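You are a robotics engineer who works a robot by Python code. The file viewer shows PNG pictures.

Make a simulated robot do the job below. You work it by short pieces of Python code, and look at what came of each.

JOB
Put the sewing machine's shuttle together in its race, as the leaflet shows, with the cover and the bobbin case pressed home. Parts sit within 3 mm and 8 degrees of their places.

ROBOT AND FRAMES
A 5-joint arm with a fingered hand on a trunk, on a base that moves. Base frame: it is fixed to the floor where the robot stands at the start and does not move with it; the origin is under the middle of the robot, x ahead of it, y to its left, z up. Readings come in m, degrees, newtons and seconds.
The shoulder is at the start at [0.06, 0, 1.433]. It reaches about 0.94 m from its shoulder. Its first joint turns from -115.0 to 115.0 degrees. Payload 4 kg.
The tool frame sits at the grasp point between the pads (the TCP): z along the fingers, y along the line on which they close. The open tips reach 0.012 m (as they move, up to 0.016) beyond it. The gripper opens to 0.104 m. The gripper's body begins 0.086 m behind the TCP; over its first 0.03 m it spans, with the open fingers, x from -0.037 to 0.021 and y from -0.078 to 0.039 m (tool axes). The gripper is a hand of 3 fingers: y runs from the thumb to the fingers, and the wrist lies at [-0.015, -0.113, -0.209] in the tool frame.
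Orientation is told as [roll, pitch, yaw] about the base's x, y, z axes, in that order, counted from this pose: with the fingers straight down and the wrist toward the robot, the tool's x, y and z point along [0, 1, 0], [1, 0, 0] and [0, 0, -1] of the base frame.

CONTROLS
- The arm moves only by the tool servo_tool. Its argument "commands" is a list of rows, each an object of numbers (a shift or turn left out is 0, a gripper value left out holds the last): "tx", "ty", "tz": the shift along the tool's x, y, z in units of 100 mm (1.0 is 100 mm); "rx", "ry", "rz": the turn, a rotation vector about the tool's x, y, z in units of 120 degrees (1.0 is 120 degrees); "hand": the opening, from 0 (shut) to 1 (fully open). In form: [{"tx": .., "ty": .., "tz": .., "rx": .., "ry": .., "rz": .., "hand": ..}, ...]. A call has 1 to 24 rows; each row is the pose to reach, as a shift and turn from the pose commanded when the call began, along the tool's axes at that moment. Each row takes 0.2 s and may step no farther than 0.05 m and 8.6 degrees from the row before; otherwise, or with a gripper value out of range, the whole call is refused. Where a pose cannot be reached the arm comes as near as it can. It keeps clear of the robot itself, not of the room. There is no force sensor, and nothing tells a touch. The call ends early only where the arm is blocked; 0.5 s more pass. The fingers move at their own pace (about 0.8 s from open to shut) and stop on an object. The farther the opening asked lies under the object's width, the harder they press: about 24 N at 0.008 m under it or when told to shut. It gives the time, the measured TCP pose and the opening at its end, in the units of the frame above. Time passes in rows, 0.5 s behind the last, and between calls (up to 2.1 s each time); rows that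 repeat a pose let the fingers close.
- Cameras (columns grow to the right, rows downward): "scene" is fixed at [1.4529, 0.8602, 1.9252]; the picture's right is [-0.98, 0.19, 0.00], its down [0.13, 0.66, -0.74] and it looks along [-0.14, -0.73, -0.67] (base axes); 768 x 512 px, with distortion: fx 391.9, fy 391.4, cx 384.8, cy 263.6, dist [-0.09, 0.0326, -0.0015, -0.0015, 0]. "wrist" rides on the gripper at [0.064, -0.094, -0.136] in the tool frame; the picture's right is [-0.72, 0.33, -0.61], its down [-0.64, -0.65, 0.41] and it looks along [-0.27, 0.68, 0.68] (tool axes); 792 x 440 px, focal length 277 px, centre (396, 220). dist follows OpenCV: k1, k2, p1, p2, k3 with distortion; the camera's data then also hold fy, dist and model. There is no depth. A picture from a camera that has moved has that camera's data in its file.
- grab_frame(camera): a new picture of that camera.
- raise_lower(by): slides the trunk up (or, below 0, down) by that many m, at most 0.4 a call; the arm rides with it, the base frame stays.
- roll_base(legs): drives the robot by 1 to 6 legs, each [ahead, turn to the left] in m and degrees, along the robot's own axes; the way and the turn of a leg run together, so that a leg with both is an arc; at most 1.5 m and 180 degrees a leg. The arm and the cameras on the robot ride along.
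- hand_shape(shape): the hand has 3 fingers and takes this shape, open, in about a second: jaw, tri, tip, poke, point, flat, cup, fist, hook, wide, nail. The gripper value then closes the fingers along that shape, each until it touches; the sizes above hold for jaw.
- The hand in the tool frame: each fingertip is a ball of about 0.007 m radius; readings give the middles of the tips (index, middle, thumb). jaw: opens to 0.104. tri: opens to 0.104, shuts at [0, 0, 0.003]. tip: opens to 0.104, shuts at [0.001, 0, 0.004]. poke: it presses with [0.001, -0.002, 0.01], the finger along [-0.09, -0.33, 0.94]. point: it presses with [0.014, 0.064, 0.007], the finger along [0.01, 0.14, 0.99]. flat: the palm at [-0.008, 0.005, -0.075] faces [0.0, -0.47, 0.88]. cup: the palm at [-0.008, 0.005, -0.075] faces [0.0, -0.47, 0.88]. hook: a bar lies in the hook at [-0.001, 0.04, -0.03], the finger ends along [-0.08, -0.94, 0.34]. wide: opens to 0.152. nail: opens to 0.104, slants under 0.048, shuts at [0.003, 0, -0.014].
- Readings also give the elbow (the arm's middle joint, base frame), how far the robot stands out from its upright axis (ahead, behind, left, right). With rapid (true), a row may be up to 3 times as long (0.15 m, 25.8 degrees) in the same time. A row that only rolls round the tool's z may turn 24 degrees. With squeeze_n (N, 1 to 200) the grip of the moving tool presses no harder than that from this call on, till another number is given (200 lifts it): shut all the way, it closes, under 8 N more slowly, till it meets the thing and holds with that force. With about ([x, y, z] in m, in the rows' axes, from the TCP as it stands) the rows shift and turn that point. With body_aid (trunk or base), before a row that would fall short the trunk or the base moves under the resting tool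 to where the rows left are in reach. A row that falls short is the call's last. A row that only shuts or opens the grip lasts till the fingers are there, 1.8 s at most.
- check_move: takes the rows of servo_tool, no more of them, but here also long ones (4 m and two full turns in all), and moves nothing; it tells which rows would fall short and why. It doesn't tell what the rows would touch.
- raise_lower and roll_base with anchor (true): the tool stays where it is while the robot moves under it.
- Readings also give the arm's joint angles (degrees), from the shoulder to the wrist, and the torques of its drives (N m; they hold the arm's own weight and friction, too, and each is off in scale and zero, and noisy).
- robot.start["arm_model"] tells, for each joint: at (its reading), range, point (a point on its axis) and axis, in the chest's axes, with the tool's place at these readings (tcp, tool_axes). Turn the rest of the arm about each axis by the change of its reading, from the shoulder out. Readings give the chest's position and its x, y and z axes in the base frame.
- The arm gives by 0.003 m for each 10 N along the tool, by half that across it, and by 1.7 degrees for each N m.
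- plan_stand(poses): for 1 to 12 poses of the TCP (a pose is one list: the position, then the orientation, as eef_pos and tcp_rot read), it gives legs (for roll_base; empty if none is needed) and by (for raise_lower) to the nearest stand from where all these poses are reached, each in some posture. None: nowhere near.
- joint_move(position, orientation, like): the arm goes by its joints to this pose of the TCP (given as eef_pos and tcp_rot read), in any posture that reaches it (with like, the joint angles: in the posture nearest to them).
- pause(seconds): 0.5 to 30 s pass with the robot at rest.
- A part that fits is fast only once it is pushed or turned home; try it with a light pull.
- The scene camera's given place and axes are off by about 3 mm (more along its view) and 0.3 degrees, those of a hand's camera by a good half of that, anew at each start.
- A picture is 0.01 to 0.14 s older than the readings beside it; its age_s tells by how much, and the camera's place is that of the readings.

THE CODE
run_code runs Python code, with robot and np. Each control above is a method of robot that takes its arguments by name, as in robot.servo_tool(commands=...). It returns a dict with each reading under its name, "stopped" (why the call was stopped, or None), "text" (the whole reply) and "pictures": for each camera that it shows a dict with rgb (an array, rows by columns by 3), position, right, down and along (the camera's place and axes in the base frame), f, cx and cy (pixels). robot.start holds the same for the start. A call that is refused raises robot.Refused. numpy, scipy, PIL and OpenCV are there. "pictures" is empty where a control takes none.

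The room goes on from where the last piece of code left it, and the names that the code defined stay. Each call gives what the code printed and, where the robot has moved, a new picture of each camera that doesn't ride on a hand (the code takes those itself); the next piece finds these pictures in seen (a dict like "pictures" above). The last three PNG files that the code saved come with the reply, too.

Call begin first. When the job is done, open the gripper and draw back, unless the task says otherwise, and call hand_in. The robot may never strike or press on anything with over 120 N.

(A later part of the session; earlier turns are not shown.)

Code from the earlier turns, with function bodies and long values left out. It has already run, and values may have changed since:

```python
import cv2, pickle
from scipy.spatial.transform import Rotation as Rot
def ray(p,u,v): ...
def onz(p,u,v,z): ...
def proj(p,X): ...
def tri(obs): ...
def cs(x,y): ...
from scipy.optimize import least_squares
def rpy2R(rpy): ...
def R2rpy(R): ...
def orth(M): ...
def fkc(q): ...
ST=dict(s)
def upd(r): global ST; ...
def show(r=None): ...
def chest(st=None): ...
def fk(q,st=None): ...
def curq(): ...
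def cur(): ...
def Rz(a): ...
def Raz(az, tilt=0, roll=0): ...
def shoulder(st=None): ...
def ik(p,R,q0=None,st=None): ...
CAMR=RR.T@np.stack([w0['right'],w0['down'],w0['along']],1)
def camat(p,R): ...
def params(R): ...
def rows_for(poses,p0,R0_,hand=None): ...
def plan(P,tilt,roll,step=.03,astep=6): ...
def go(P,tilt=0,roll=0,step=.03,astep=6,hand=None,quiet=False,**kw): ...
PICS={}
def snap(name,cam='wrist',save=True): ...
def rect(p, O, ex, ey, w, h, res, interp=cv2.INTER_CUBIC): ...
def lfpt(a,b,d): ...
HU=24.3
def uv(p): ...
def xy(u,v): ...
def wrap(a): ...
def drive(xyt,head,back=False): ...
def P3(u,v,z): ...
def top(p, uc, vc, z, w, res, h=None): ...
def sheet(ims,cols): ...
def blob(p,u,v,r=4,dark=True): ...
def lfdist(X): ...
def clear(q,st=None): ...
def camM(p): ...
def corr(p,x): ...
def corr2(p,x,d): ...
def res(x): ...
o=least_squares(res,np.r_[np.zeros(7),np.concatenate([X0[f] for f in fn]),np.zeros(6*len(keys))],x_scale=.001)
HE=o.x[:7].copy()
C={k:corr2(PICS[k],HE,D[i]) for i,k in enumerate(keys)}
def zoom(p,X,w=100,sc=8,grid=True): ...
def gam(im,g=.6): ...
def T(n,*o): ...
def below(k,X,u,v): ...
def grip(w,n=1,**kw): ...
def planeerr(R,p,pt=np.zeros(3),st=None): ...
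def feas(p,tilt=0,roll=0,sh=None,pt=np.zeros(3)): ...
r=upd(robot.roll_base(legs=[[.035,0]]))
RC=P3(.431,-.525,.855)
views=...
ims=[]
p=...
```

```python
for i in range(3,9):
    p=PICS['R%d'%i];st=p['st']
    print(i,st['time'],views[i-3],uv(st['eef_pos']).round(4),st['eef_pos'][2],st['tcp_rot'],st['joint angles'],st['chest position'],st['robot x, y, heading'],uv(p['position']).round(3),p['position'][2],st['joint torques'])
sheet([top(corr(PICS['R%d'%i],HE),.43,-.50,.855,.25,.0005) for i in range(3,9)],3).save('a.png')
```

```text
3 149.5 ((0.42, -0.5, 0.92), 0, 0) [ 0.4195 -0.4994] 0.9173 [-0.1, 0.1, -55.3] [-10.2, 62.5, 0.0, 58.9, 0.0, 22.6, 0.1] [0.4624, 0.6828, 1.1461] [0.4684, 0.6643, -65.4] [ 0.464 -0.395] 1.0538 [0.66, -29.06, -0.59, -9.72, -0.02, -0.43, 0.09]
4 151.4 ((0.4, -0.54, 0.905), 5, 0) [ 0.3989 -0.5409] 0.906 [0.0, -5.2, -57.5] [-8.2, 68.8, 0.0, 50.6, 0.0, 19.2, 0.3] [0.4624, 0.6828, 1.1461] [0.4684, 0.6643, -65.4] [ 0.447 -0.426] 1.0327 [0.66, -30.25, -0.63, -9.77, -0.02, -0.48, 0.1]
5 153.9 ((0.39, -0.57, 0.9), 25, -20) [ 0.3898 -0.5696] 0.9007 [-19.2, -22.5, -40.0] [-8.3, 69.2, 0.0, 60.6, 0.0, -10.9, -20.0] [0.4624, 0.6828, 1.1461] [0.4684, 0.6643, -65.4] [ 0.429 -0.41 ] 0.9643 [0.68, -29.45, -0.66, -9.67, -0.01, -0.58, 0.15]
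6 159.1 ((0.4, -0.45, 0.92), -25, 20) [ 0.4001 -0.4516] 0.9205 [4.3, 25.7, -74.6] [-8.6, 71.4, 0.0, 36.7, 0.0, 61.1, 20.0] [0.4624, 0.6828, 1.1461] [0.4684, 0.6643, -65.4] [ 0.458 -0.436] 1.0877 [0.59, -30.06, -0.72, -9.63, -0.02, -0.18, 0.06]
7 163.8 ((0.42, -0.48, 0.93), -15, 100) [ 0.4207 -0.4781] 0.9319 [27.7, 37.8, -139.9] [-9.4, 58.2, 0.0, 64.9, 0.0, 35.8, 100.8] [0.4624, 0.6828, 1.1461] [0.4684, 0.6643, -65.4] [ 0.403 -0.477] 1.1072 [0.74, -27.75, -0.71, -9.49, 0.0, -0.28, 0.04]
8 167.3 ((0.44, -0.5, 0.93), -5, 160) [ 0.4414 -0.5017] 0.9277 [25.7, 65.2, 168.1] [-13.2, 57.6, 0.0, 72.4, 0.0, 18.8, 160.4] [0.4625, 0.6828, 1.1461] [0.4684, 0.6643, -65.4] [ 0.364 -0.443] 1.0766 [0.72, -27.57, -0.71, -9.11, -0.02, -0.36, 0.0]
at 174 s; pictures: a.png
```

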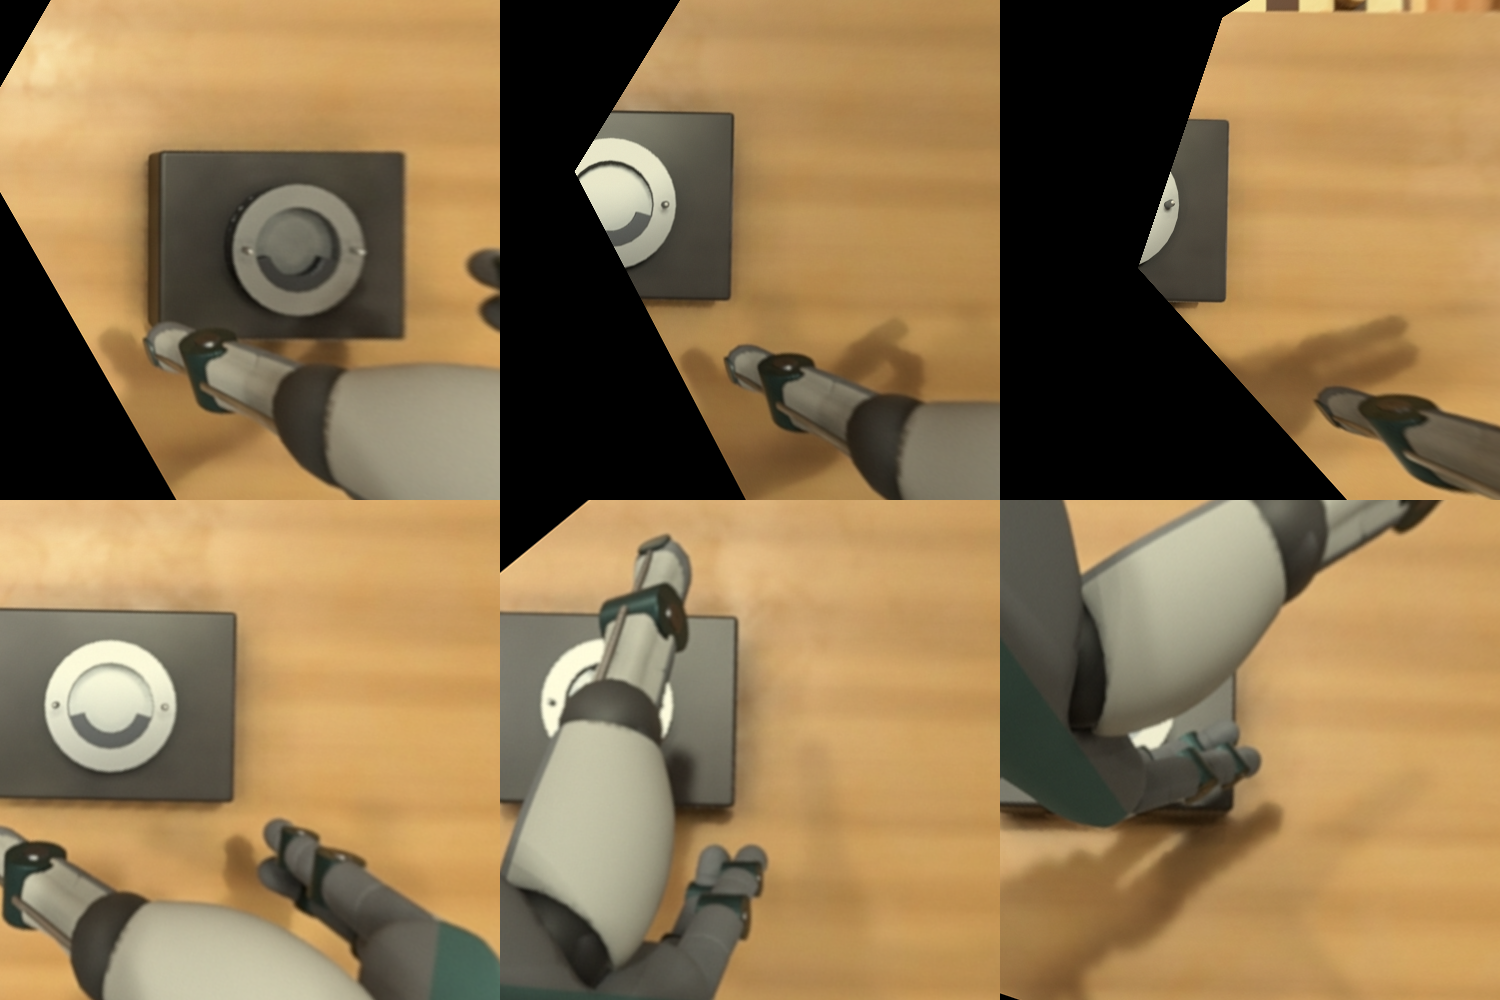

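```python
from scipy.ndimage import map_coordinates, gaussian_filter
def circ(c,r,a0=0,a1=360,n=60,R=np.eye(3)):
    a=np.radians(np.linspace(a0,a1,n,endpoint=(a1-a0)<360)+HU*0)
    P=np.stack([np.cos(a),np.sin(a),0*a],1);Tn=np.stack([-np.sin(a),np.cos(a),0*a],1)
    return np.array(c)+r*P@R.T,Tn@R.T
def line(a,b,n=20,m=.08):
    a=np.array(a,float);b=np.array(b,float);f=np.linspace(m,1-m,n)[:,None]
    return a+(b-a)*f,np.tile((b-a)/np.linalg.norm(b-a),(n,1))
def cat(*L): return np.concatenate([l[0] for l in L]),np.concatenate([l[1] for l in L])
def findedges(p,X,Tn,srch=3,thr=6,mask=None):
    if 'g' not in p: p['g']=gaussian_filter(p['rgb'].astype(float),(.5,.5,0))
    q=proj(p,X);t=proj(p,X+Tn*1e-4)-q;t/=np.linalg.norm(t,axis=1)[:,None];nn=np.stack([-t[:,1],t[:,0]],1)
    ss=np.arange(-srch-1,srch+1.01,.125)
    prof=0
    for o in (-.7,0,.7):
        S=q[:,None]+ss[None,:,None]*nn[:,None]+o*t[:,None]
        prof=prof+np.stack([map_coordinates(p['g'][...,c],[S[...,1],S[...,0]],order=1,mode='nearest') for c in range(3)],-1)/3
    g=np.linalg.norm(prof[:,16:]-prof[:,:-16],axis=2)/2;sm=ss[8:-8]
    i=np.argmax(g*np.exp(-(sm/(srch*1.5))**2),1);E=np.zeros(len(q));ok=np.zeros(len(q),bool)
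    for k in range(len(q)):
        j=i[k]
        while 0<j<len(sm)-1 and (g[k,j+1]>g[k,j] or g[k,j-1]>g[k,j]): j+=1 if g[k,j+1]>g[k,j-1] else -1
        if j<=1 or j>=len(sm)-2 or g[k,j]<thr: continue
        a,b=max(j-4,0),min(j+5,len(sm));c=np.polyfit(sm[a:b]-sm[j],g[k,a:b],2)
        if c[0]>=0: continue
        E[k]=sm[j]+np.clip(-c[1]/2/c[0],-.5,.5);ok[k]=True
    H,W=p['rgb'].shape[:2]
    ok&=(q[:,0]>4)&(q[:,0]<W-5)&(q[:,1]>4)&(q[:,1]<H-5)
    if mask is not None: ok&=~mask[np.clip(q[:,1].astype(int),0,H-1),np.clip(q[:,0].astype(int),0,W-1)]
    return q+E[:,None]*nn,nn,ok
def fitm(model,x0,prior=None,srch=(4,2.5,1.5,1.5),scale=None,sig=.25,thr=6):
    # model(x) -> list of (cam,X,T[,mask])
    x=np.array(x0,float)
    for sr in srch:
        E=[findedges(m[0],m[1],m[2],sr,thr,m[3] if len(m)>3 else None) for m in model(x)]
        def f(x,pr=True):
            o=np.concatenate([((proj(m[0],m[1])-e[0])*e[1]).sum(1)[e[2]] for m,e in zip(model(x),E)])/sig
            if not pr: return o*sig
            c=1.5*max(1,sr/2);o=np.sign(o)*c*np.sqrt(np.log1p((o/c)**2))*.5
            return np.r_[o,prior(x)] if prior else o
        o=least_squares(f,x,x_scale=scale if scale is not None else 'jac');x=o.x
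    r=f(x,False)
    try: sd=np.sqrt(np.diag(np.linalg.inv(o.jac.T@o.jac)))
    except Exception: sd=None
    return x,sd,np.median(abs(r))*1.48,len(r),E
def overlay(p,X,w=120,sc=6,c=None,E=None,g=.7):
    q=proj(p,X);c=q.mean(0) if c is None else c
    im,(u0,v0,sc)=zoom(p,tuple(c),w,sc);im=gam(im,g)
    for a,b in q: cv2.circle(im,(int(round((a-u0)*sc)),int(round((b-v0)*sc))),1,(255,0,0),-1)
    if E is not None:
        for a,b in E[0][E[2]]: cv2.circle(im,(int(round((a-u0)*sc)),int(round((b-v0)*sc))),1,(0,255,255),-1)
    return im
def shifted(p,d,r=None):
    q=dict(p);q['position']=p['position']+np.array(d)
    if r is not None:
        M=Rot.from_rotvec(r).as_matrix()@camM(p);q.update(right=M[:,0],down=M[:,1],along=M[:,2])
    return q
def prep(k):
    p=corr(PICS[k],HE);p['g']=gaussian_filter(p['rgb'].astype(float),(.5,.5,0));C[k]=p;return p
# race frame: x along the pins' line, y toward the hook's rim ; ang = world heading of y
def Rpart(ang): return Rz(ang-90)
def racemodel(c,ang,g):
    Ro,Ri,hb,bx,by,oy=g;R=Rpart(ang)
    cs_=[np.array(c)+R@np.array([sx*bx,sy*by+oy,-hb]) for sx,sy in [(-1,-1),(1,-1),(1,1),(-1,1)]]
    return cat(circ(c,Ro,n=70,R=R),circ(c,Ri,n=50,R=R),*[line(cs_[i],cs_[(i+1)%4]) for i in range(4)])
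ks=['R2','R3','R4','R6','R7']
for k in ks: prep(k)
def model(x):
    o=[]
    for i,k in enumerate(ks):
        b=x[7:10] if i<2 else x[10:13]
        o.append((shifted(C[k],x[13+3*i:16+3*i]),*racemodel([b[0],b[1],x[6]],b[2],x[:6])))
    return o
x0=np.r_[.033,.0215,.010,.065,.05,0,.855,xy(.4305,-.5245),HU-.3,xy(.4525,-.4305),HU-1.2,np.zeros(15)]
sheet([overlay(m[0],m[1],200,3) for m in model(x0)],3).save('a.png')
```

```text
at 174 s; pictures: a.png
```

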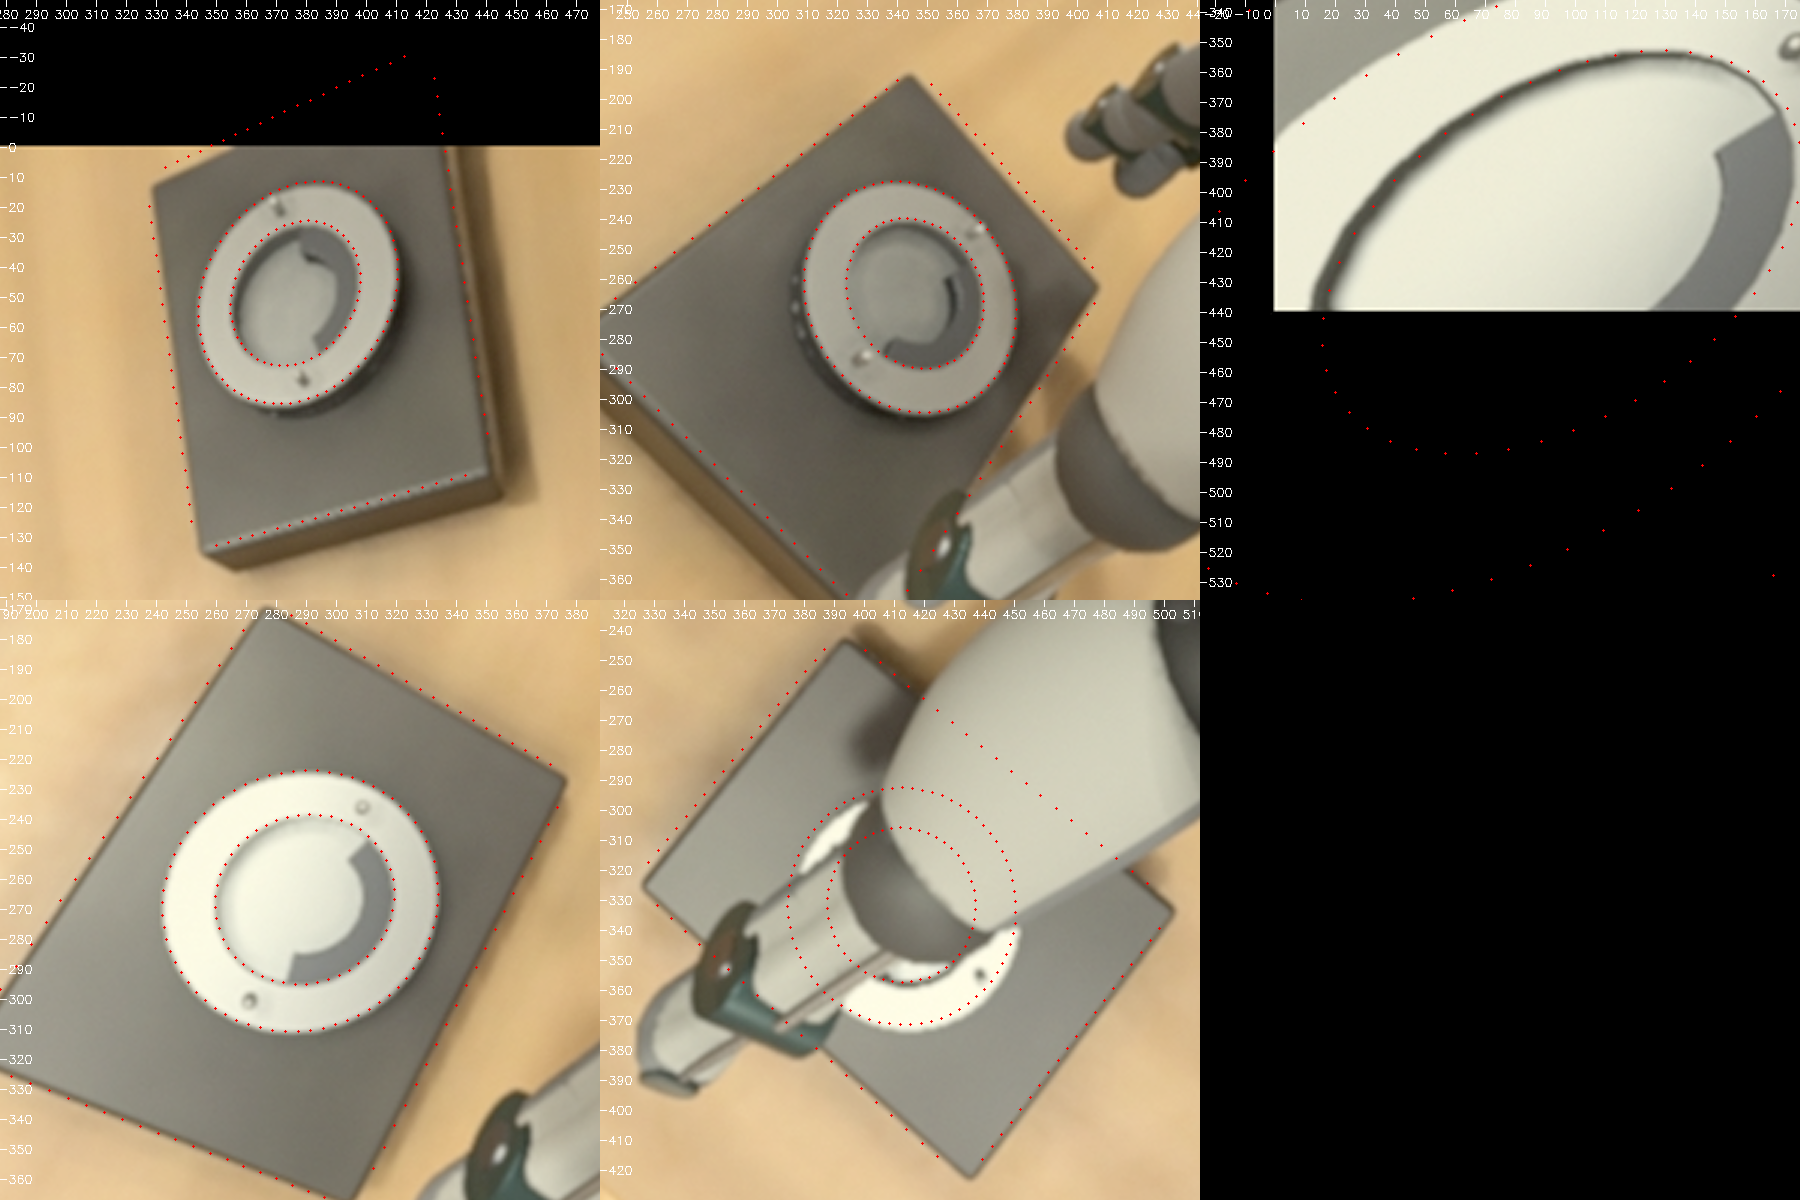

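```python
def polymask(*polys):
    m=np.zeros((440,792),np.uint8)
    for P in polys: cv2.fillPoly(m,[np.array(P,np.int32)],1)
    return m.astype(bool)
MOPEN=polymask([(392,205),(425,178),(478,148),(560,160),(792,190),(792,440),(630,440),(520,305),(430,355),(385,385),(340,402),(318,385),(340,335),(388,305),(410,250),(408,235),(394,222)])
def model(x):
    o=[]
    for i,k in enumerate(ks):
        b=x[7:10] if i<2 else x[10:13]
        o.append((shifted(C[k],x[13+3*i:16+3*i]),*racemodel([b[0],b[1],x[6]],b[2],x[:6]),MOPEN))
    return o
x,sd,rms,n_,E=fitm(model,x0,prior=lambda x:x[13:]/.0006,srch=(5,4,2.5,1.5,1.5))
print(x.round(4),sd.round(4),rms,n_,uv(x[7:9]),uv(x[10:12]),x[9]-HU,x[12]-HU)
RG=x[:6].copy();ZR=x[6];RP=np.r_[x[10:12],ZR];RA=x[12]
for i,k in enumerate(ks): C[k]=shifted(C[k],x[13+3*i:16+3*i])
C['R5']=prep('R5')
ims=[]
for k,c,w in [('R2',None,90),('R3',None,90),('R6',None,100),('R4',(150,370),90),('R5',(40,280),90)]:
    cc=tuple(proj(C[k],np.r_[x[7:9],ZR] if k in('R2','R3') else RP)[0]) if c is None else c
    ims.append(gam(zoom(C[k],cc,w,7)[0],.8))
sheet(ims,3).save('a.png')
```

```text
[ 3.26000e-02  2.14000e-02  1.20000e-02  6.50000e-02  5.01000e-02
 -1.00000e-04  8.56000e-01  9.49900e-01 -1.10000e-03  2.40994e+01
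  9.31400e-01  9.37000e-02  2.32615e+01 -1.00000e-04 -2.00000e-04
  1.10000e-03  1.00000e-04  2.00000e-04  9.00000e-04 -7.00000e-04
  0.00000e+00 -2.00000e-04  1.00000e-04  5.00000e-04 -5.00000e-04
  6.00000e-04 -6.00000e-04 -1.30000e-03] [2.000e-04 1.000e-04 2.000e-04 3.000e-04 3.000e-04 1.000e-04 1.200e-03
 6.000e-04 8.000e-04 1.143e-01 4.000e-04 4.000e-04 5.970e-02 5.000e-04
 4.000e-04 4.000e-04 5.000e-04 4.000e-04 3.000e-04 4.000e-04 4.000e-04
 4.000e-04 4.000e-04 4.000e-04 3.000e-04 4.000e-04 4.000e-04 4.000e-04] 0.22410977140046703 739 [ 0.43055026 -0.52370292] [ 0.45268538 -0.42960978] -0.20057802861394336 -1.0384631262438155
at 174 s; pictures: none, as the robot has not moved
```

```python
sheet(ims,3).save('a.png')
```

```text
at 174 s; pictures: none, as the robot has not moved
```

View /workdir/runs/start0/a.png

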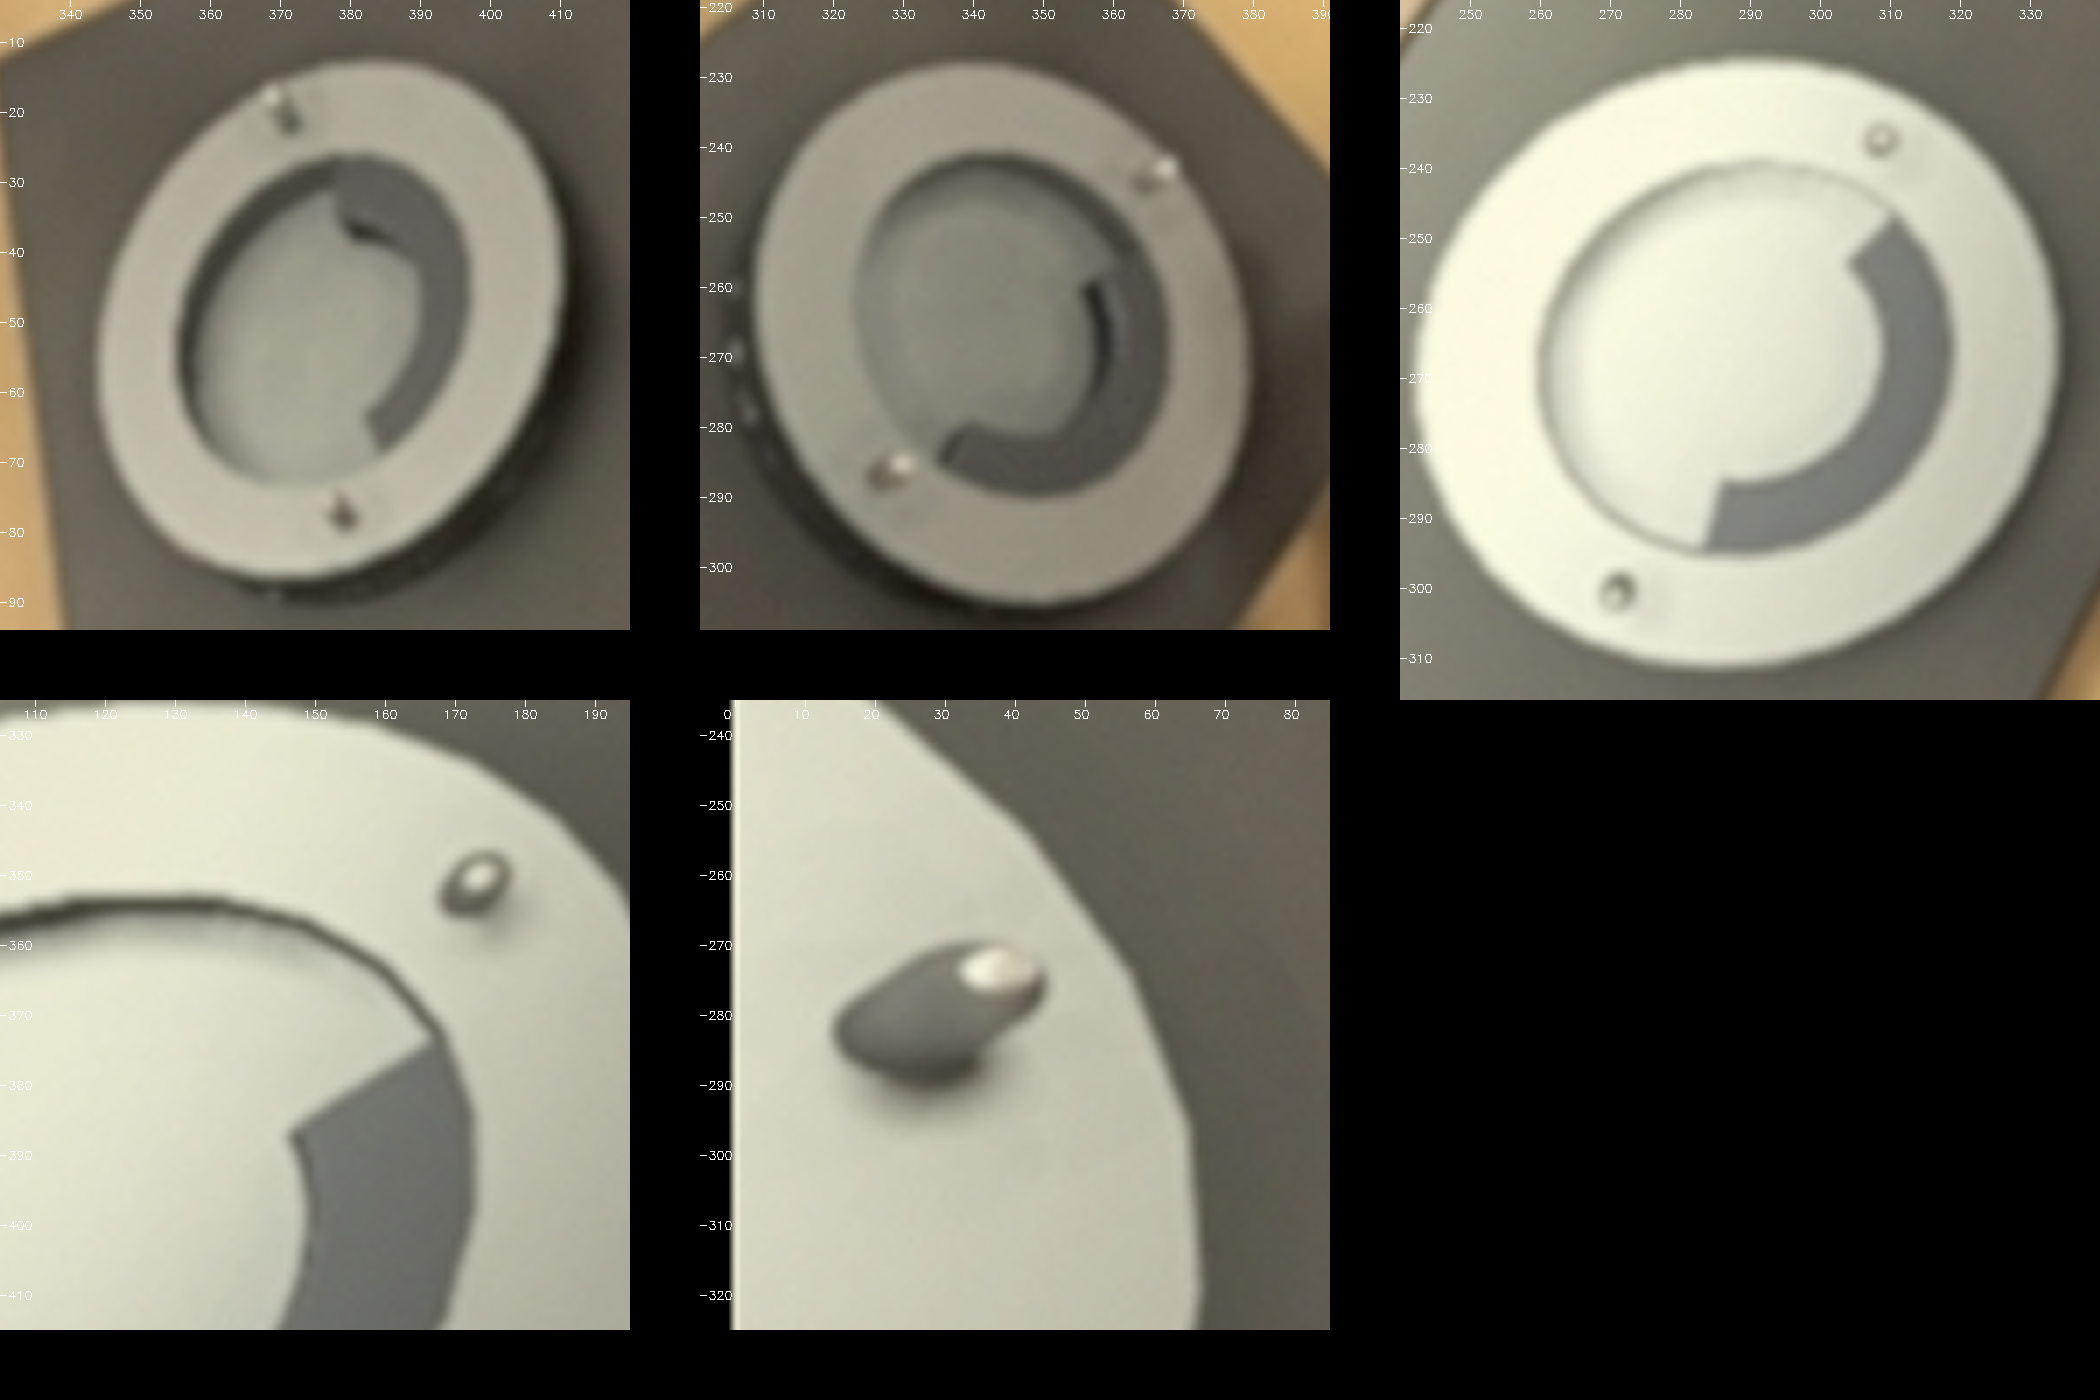

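```python
go(P3(.30,-.22,1.0),0,0)
r=upd(robot.roll_base(legs=[[-.05,0]]));print(uv(r['robot x, y, heading']))
drive(xy(.15,.33),HU-90)
HK=P3(.2869,-.1749,.8425)
print(uv(shoulder()),ST['chest axes'])
for P in [HK,RP+[0,0,.012]]:
    R,az=feas(P);x=ik(P,R);print(az-HU,x[0].round(),round(x[1],1),clear(x[0]))
```

```text
t 179.1 pos [0.7057, 0.2205, 0.9979] rpy [0.0, -0.5, -63.6] open 0.0976 q [-1.9, 13.0, 132.1, -1.7, 0.0] base [0.4684, 0.6643, -65.4] chestz 1.1461 stop None
[0.26406804 0.33479385]
t 189.3 pos [0.5683, 0.2103, 0.9977] rpy [-0.2, -0.6, -65.3] open 0.0976 q [-1.9, 13.0, 132.2, -2.0, -0.3] base [0.3484, 0.6631, -67.1] chestz 1.1465 stop None
uv [0.156 0.329] stands [0.578, 0.29, 0.326, 0.326]
[0.15299916 0.28656653] [[0.3847, -0.9229, 0.0156], [0.923, 0.3847, 0.0001], [-0.0061, 0.0143, 0.9999]]
-75.80873338588397 [-16.  39. 127. -22.   0.] 0.0 {'up': np.float64(0.56), 'fore': np.float64(0.353), 'hand': np.float64(0.299), 'cam': np.float64(0.381)}
-68.76565265134491 [-23.  72.  47.  24.   1.] 0.0 {'up': np.float64(0.421), 'fore': np.float64(0.203), 'hand': np.float64(0.203), 'cam': np.float64(0.293)}
at 189 s; pictures: scene
```

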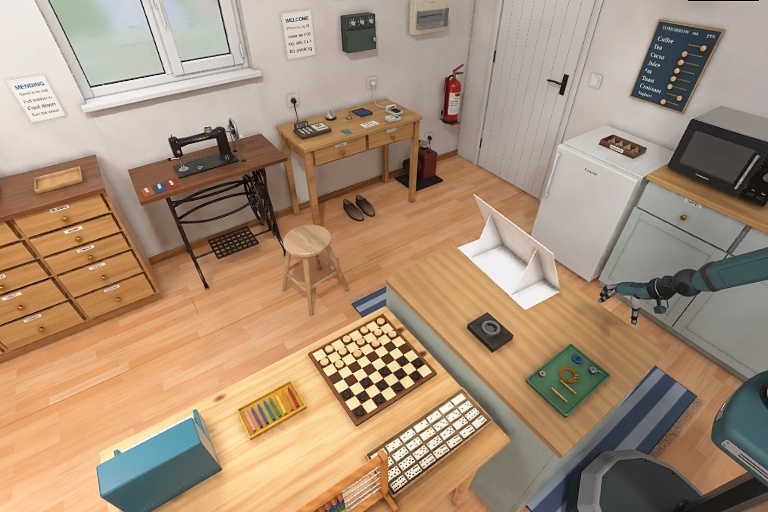

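```python
go(HK+[0,0,.05],0,0)
upd(robot.hand_shape(shape='tip'))
ims=[]
for w in [.04,.03,.02,.015,.01,.005,0,.025]:
    r=grip(w,3);f=np.array(r['fingertips']);print(w,r['opening'],f[0],f[2],round(f[0,1]-f[2,1],4),((f[0]+f[2])/2).round(4))
    p=snap('tip%d'%(w*1000),save=False)
    im,(u0,v0,sc_)=zoom(p,(392,275),80,6);im=gam(im)
    pc=corr(p,HE);pc0=corr(camat(np.zeros(3),np.eye(3)),HE)
    for t in (f[0],f[2]):
        a,b=proj(pc0,t)[0];rr=.007/np.linalg.norm(t-pc0['position'])*277
        cv2.circle(im,(int((a-u0)*sc_),int((b-v0)*sc_)),int(rr*sc_),(255,0,0),1)
    ims.append(im)
sheet(ims,4).save('b.png')
```

```text
t 193.9 pos [0.6746, 0.2578, 0.8923] rpy [-0.1, 0.0, -51.5] open 0.0976 q [-16.2, 31.7, 128.4, -16.2, 0.3] base [0.3484, 0.6631, -67.1] chestz 1.1465 stop None
0.04 0.0393 [0.0005 0.0274 0.0041] [-0.0003 -0.0281  0.0028] 0.0555 [ 0.0001 -0.0003  0.0034]
0.03 0.0301 [-0.0006  0.0217  0.0045] [-0.0002 -0.0221  0.0031] 0.0438 [-0.0004 -0.0002  0.0038]
0.02 0.0211 [-0.0002  0.0166  0.0042] [ 0.     -0.0171  0.0028] 0.0337 [-0.0001 -0.0003  0.0035]
0.015 0.0142 [0.     0.0143 0.0039] [ 0.0001 -0.0146  0.0023] 0.0289 [ 0.     -0.0001  0.0031]
0.01 0.0105 [0.0005 0.0127 0.0039] [-0.0002 -0.0129  0.0032] 0.0256 [ 0.0002 -0.0001  0.0036]
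0.005 0.0052 [0.0007 0.0102 0.0045] [ 0.0002 -0.0098  0.0031] 0.02 [0.0004 0.0002 0.0038]
0 0.0 [0.0008 0.0031 0.0038] [-0.0023 -0.0036  0.0017] 0.0067 [-0.0008 -0.0002  0.0028]
0.025 0.0256 [-0.0003  0.0192  0.0036] [ 0.0003 -0.0204  0.0034] 0.0396 [ 0.     -0.0006  0.0035]
at 206 s; pictures: scene, b.png
```

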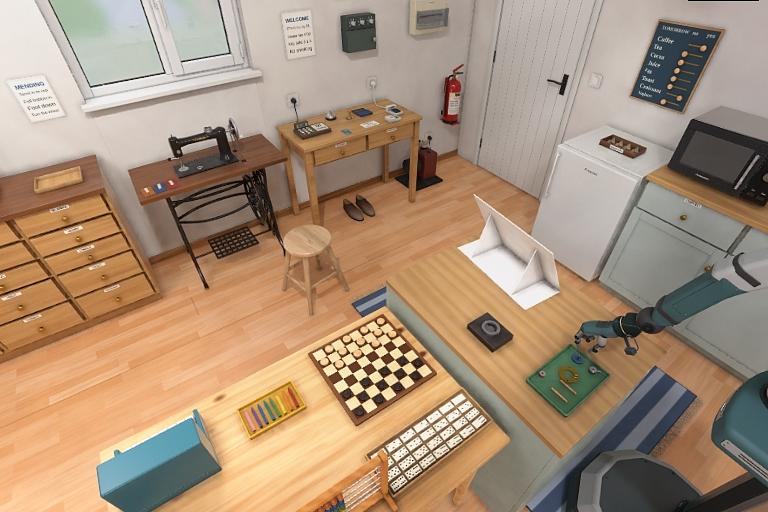

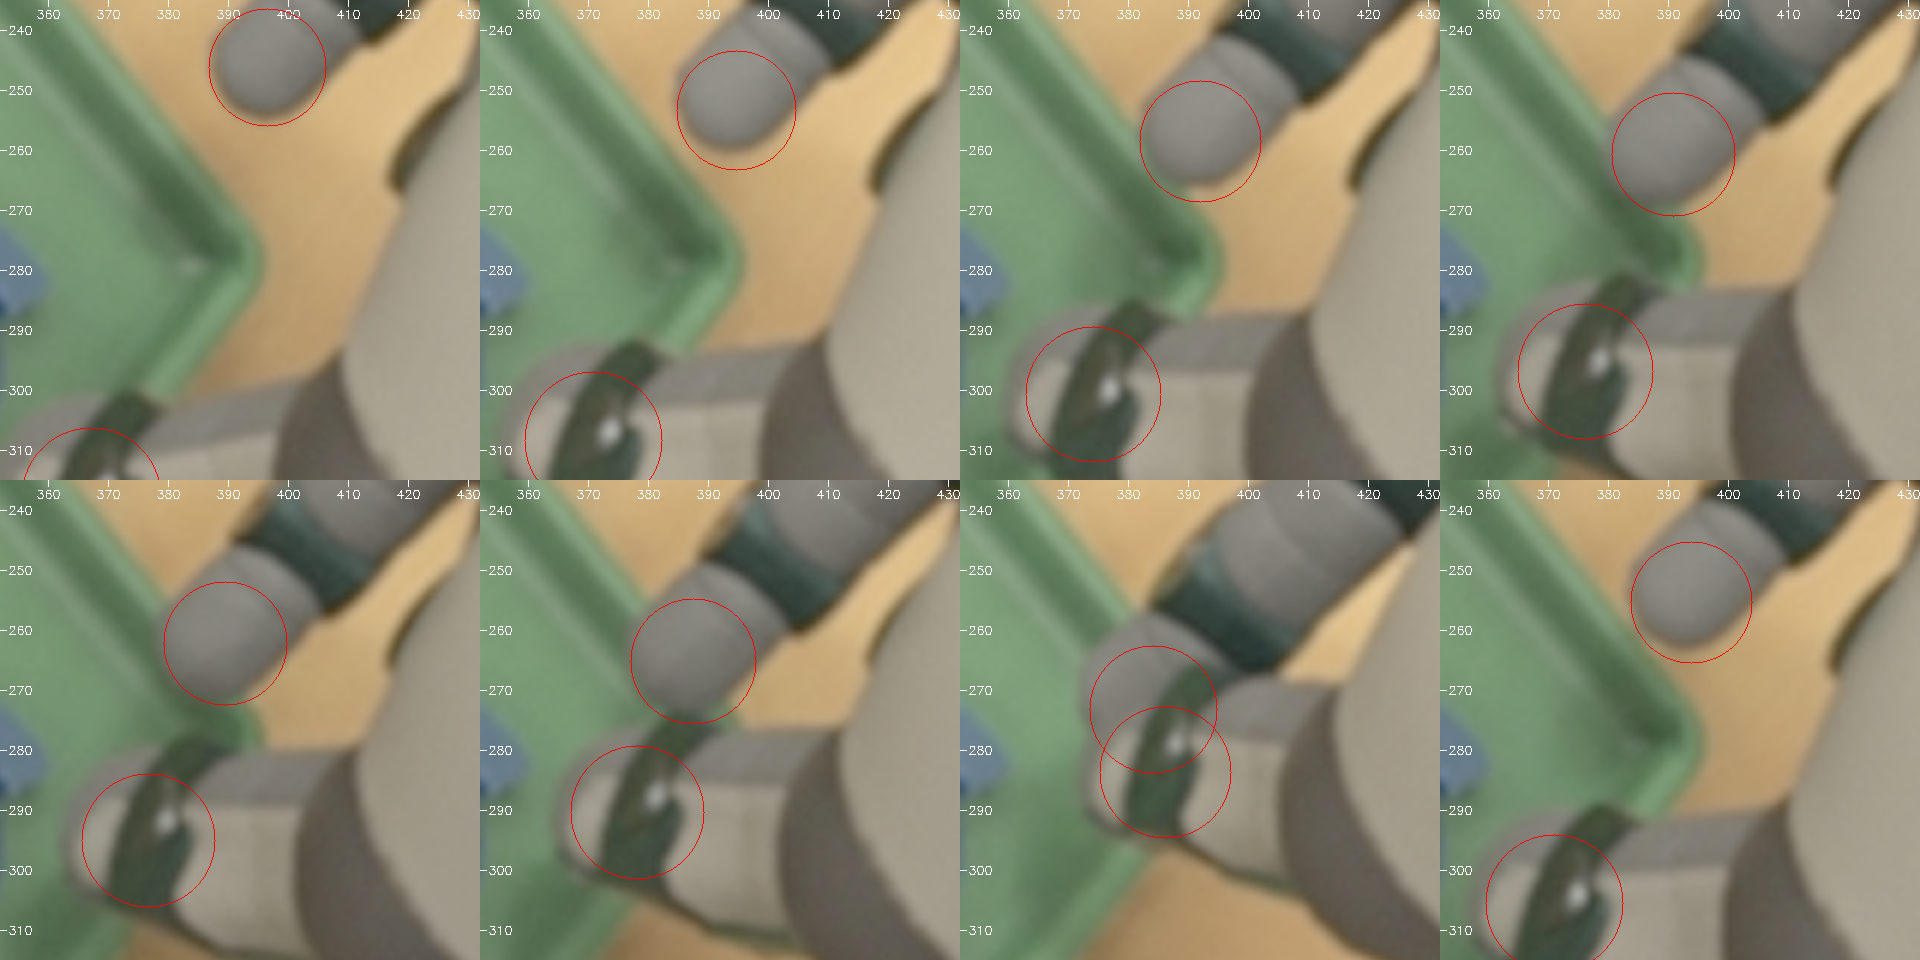

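```python
Ps=[];Ms=[];seen_=set()
for k,p in PICS.items():
    st=p['st'];key=tuple(np.round(p['position'],3))
    if k.startswith(('H','tip')) and k not in('Hjaw65','tip40'): continue
    RR=rpy2R(st['tcp_rot']);Ps.append(RR.T@(p['position']-st['eef_pos']));Ms.append(RR.T@orth(camM(p)))
Ps=np.array(Ps);print(Ps.mean(0),Ps.std(0),len(Ps));M=orth(np.mean(Ms,0));print(np.degrees(Rot.from_matrix(M@CAMR.T).as_rotvec()),np.degrees([Rot.from_matrix(m@M.T).as_rotvec() for m in Ms]).std(0))
CAMR=M;CAMP=Ps.mean(0)
PC0=corr(camat(np.zeros(3),np.eye(3)),HE);print(PC0['position'])
print([ (k,PICS[k]['position'].tolist(),PICS[k]['st']['eef_pos']) for k in PICS if k.startswith('tip')])
def toolof(p):
    # tool pose implied by a (corrected) camera
    R=camM(p)@camM(PC0).T;return p['position']-R@PC0['position'],R
def hookmodel(c,ang,g,R=None):
    Ro,Ri,hf,Rf=g;R=Rpart(ang) if R is None else R;c=np.array(c)
    e=lambda r,a:c+R@np.array([r*np.cos(np.radians(a)),r*np.sin(np.radians(a)),0])
    return cat(circ(c,Ro,0,180,50,R),circ(c,Ri,5,175,25,R),circ(c-R[:,2]*hf,Rf,205,335,25,R),line(e(Ri,-4),e(Ro,-4),6,.2),line(e(Ri,184),e(Ro,184),6,.2))
ks=['T1','T2','T5','T6','T9','T10','T11','T12']
for k in ks: C[k]['g']=gaussian_filter(C[k]['rgb'].astype(float),(.5,.5,0))
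def model(x): return [(C[k],*hookmodel(x[4:7],x[7],x[:4])) for k in ks]
x,sd,rms,n_,E=fitm(model,np.r_[.0212,.013,.004,.013,xy(.2865,-.175),.8306,HU-8.3],srch=(2,1.5,1.5))
print(x.round(4),sd.round(4),rms,n_,uv(x[4:6]),x[7]-HU)
HG=x[:4].copy();HP=x[4:7].copy();HA=x[7]
sheet([overlay(m[0],m[1],120 if k in('T12','T2') else 80,4 if k in('T12','T2') else 6,E=e) for m,e,k in zip(model(x),E,ks)],4).save('c.png')
```

```text
[ 0.06358237 -0.09412192 -0.13556815] [0.00122208 0.00115119 0.000855  ] 32
[ 0.11198852 -0.18741675  0.08811303] [0.0878813  0.0796169  0.10129587]
[ 0.06450374 -0.09313767 -0.13381929]
[('tip40', [0.6656, 0.3717, 1.0268], [0.6744, 0.2581, 0.8919]), ('tip30', [0.6655, 0.3717, 1.0268], [0.6743, 0.2581, 0.8919]), ('tip20', [0.6656, 0.3718, 1.0268], [0.6744, 0.2581, 0.8919]), ('tip15', [0.6655, 0.3718, 1.0268], [0.6743, 0.2581, 0.8918]), ('tip10', [0.6655, 0.3718, 1.0268], [0.6743, 0.2581, 0.8918]), ('tip5', [0.6655, 0.3718, 1.0268], [0.6743, 0.2581, 0.8919]), ('tip0', [0.6655, 0.3718, 1.0268], [0.6744, 0.2581, 0.8919]), ('tip25', [0.6655, 0.3718, 1.0268], [0.6743, 0.2581, 0.8919])]
[2.10000e-02 1.33000e-02 4.50000e-03 1.26000e-02 6.75500e-01 2.57600e-01
 8.30000e-01 1.16419e+01] [0.000e+00 0.000e+00 1.000e-04 1.000e-04 1.000e-04 0.000e+00 1.000e-04
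 2.477e-01] 0.3196059549540196 845 [ 0.28690497 -0.17496037] -12.65806248654468
at 206 s; pictures: c.png
```

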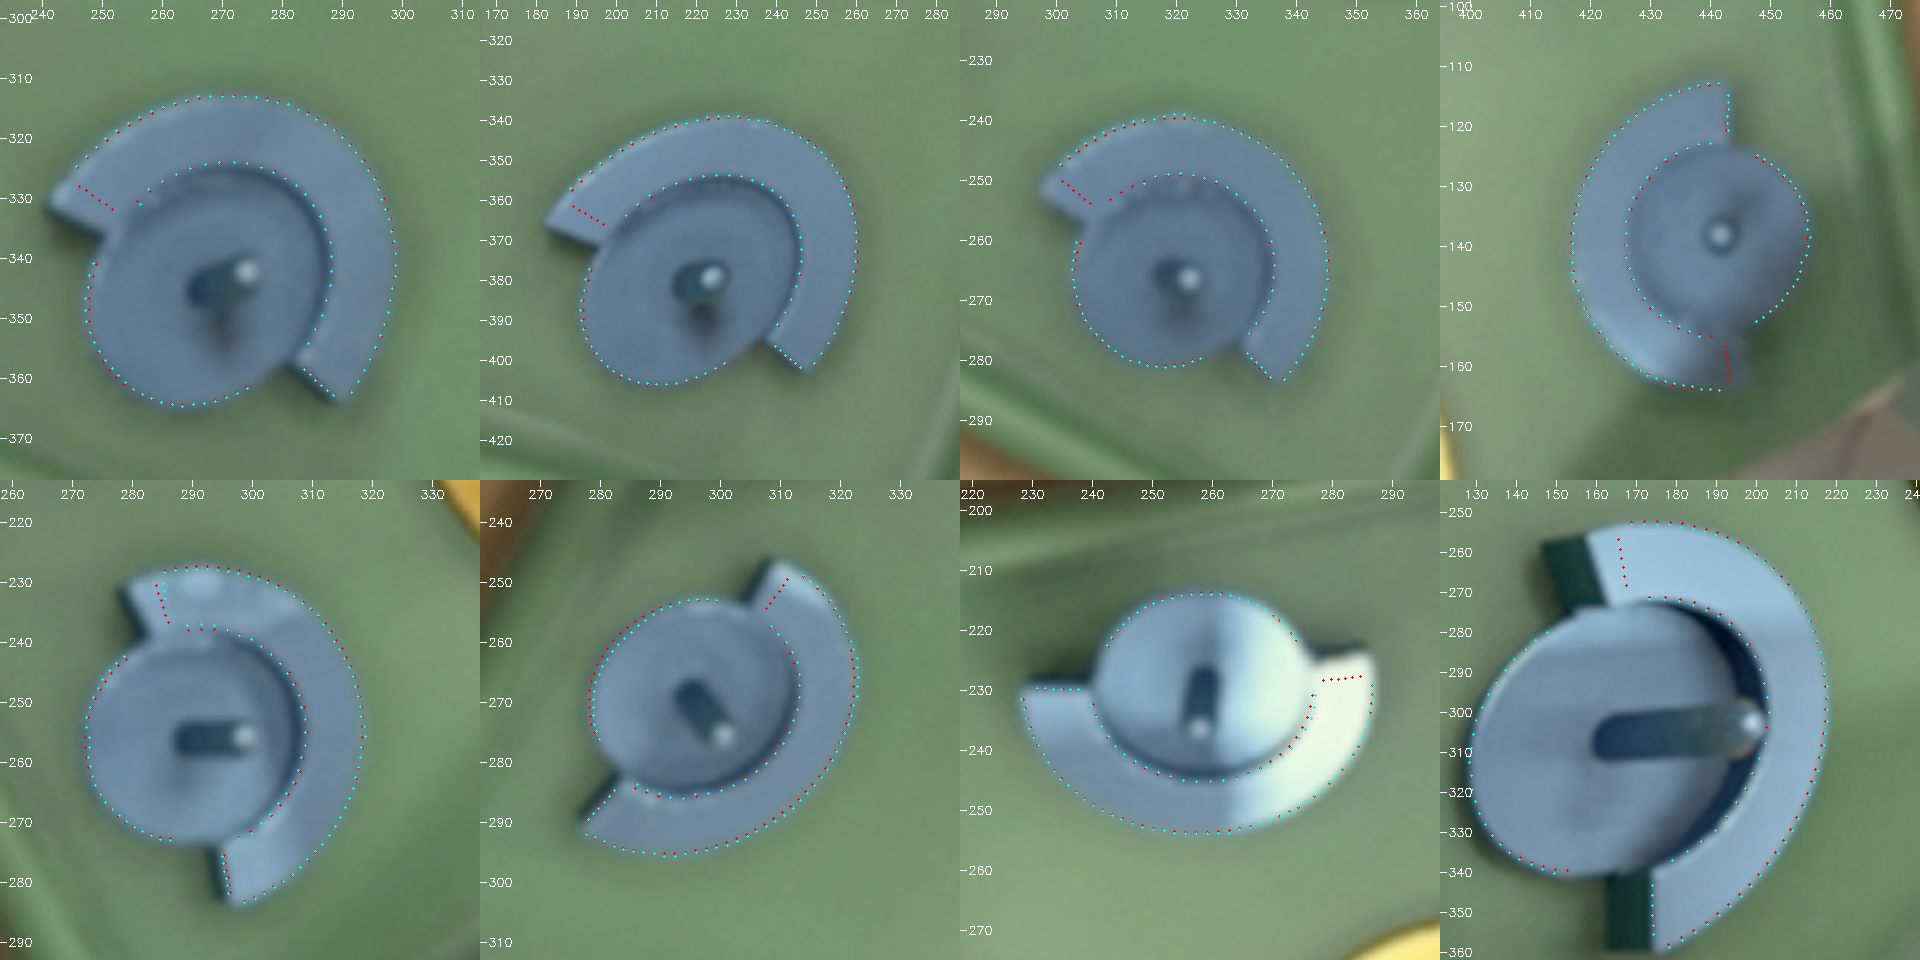

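```python
def hookmodel(c,ang,g,R=None):
    Ro,Ri,hf,Rf=g;R=Rpart(ang) if R is None else R;c=np.array(c)
    e=lambda r,a:c+R@np.array([r*np.cos(np.radians(a)),r*np.sin(np.radians(a)),0])
    return cat(circ(c,Ro,-5,185,50,R),circ(c,Ri,5,175,25,R),circ(c-R[:,2]*hf,Rf,205,335,25,R),line(e(Ri,-9.5),e(Ro,-9.5),6,.2),line(e(Ri,189.5),e(Ro,189.5),6,.2))
def covermodel(c,ang,g,R=None):
    Ro,Ri,Rp,rh=g;R=Rpart(ang) if R is None else R;c=np.array(c)
    return cat(circ(c,Ro,110,430,70,R),circ(c,Ri,125,415,40,R),circ(c+R[:,0]*Rp,rh,n=10,R=R),circ(c-R[:,0]*Rp,rh,n=10,R=R))
def casemodel(c,ang,g,R=None):
    Ro,Ri,w,L=g;R=Rpart(ang) if R is None else R;c=np.array(c);e=lambda a,b:c+R@np.array([a,b,0])
    return cat(circ(c,Ro,105,340,36,R),circ(c,Ro,20,75,9,R),circ(c,Ri,40,320,12,R),line(e(w,Ro+.001),e(w,L),10),line(e(-w,Ro+.001),e(-w,L),10),line(e(-w,L),e(w,L),2,.4))
def bobmodel(c,ang,g,R=None):
    R=np.eye(3) if R is None else R
    return cat(circ(c,g[0],n=40,R=R),circ(c,g[1],n=12,R=R))
ks=['T1','T2','T3','T4','T5','T6','T8','T9','T10','T11','T12','T13']
for k in ks: C[k]['g']=gaussian_filter(C[k]['rgb'].astype(float),(.5,.5,0))
Xo=o.x if False else None
h1,h2=np.array([0.7548,0.3278,0.8283]),np.array([0.7242,0.2848,0.8283])
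cang=np.degrees(np.arctan2(*(h1-h2)[1::-1]))+90
def allparts(x): return cat(hookmodel(x[4:7],x[7],x[:4]),covermodel(x[12:15],x[15],x[8:12]),casemodel(x[20:23],x[23],x[16:20]),bobmodel(x[26:29],0,x[24:26]))
def model(x):
    A=allparts(x)
    return [(shifted(C[k],x[29+3*i:32+3*i]),*A,MOPEN) for i,k in enumerate(ks)]
x0=np.r_[HG,HP,HU-8,.0325,.0163,.0264,.0018,(h1+h2)/2,cang,.0122,.0027,.0018,.026,.6554,.3133,.8379,HU+129,.0103,.0022,.8259,.289,.8368,np.zeros(3*len(ks))]
x,sd,rms,n_,E=fitm(model,x0,prior=lambda x:x[29:]/.0004,srch=(2.5,2,1.5,1.5))
np.set_printoptions(suppress=True,precision=4,linewidth=160)
print(x[:29],rms,n_,x[29:].reshape(-1,3).mean(0))
PARTS={'hook':dict(g=x[:4],c=x[4:7],a=x[7],m=hookmodel),'cover':dict(g=x[8:12],c=x[12:15],a=x[15],m=covermodel),'case':dict(g=x[16:20],c=x[20:23],a=x[23],m=casemodel),'bob':dict(g=x[24:26],c=x[26:29],a=0,m=bobmodel)}
for k,d in PARTS.items(): print(k,uv(d['c']),d['c'][2],d['a']-HU,d['g'])
M_=model(x)
sheet([overlay(M_[i][0],M_[i][1],300,3,E=E[i]) for i in (1,10)],2).save('a.png')
```

```text
[  0.0208   0.013    0.0045   0.0127   0.6755   0.2577   0.8307  15.9345   0.0322   0.0167   0.0265   0.0017   0.7394   0.3063   0.8282 144.2106   0.0121
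   0.0026   0.0019   0.0259   0.6553   0.3131   0.8384 151.9473   0.0105   0.0022   0.8261   0.2888   0.8364] 0.20637843945533896 3763 [0. 0. 0.]
hook [ 0.2869 -0.1749] 0.8306518661396507 -8.365511340125675 [0.0208 0.013  0.0045 0.0127]
cover [ 0.3653 -0.1569] 0.8281996841908851 119.91064036483148 [0.0322 0.0167 0.0265 0.0017]
case [ 0.2913 -0.1161] 0.838355050723519 127.64731445441636 [0.0121 0.0026 0.0019 0.0259]
bob [ 0.437  -0.2085] 0.8363898820748693 -24.3 [0.0105 0.0022]
at 206 s; pictures: a.png
```

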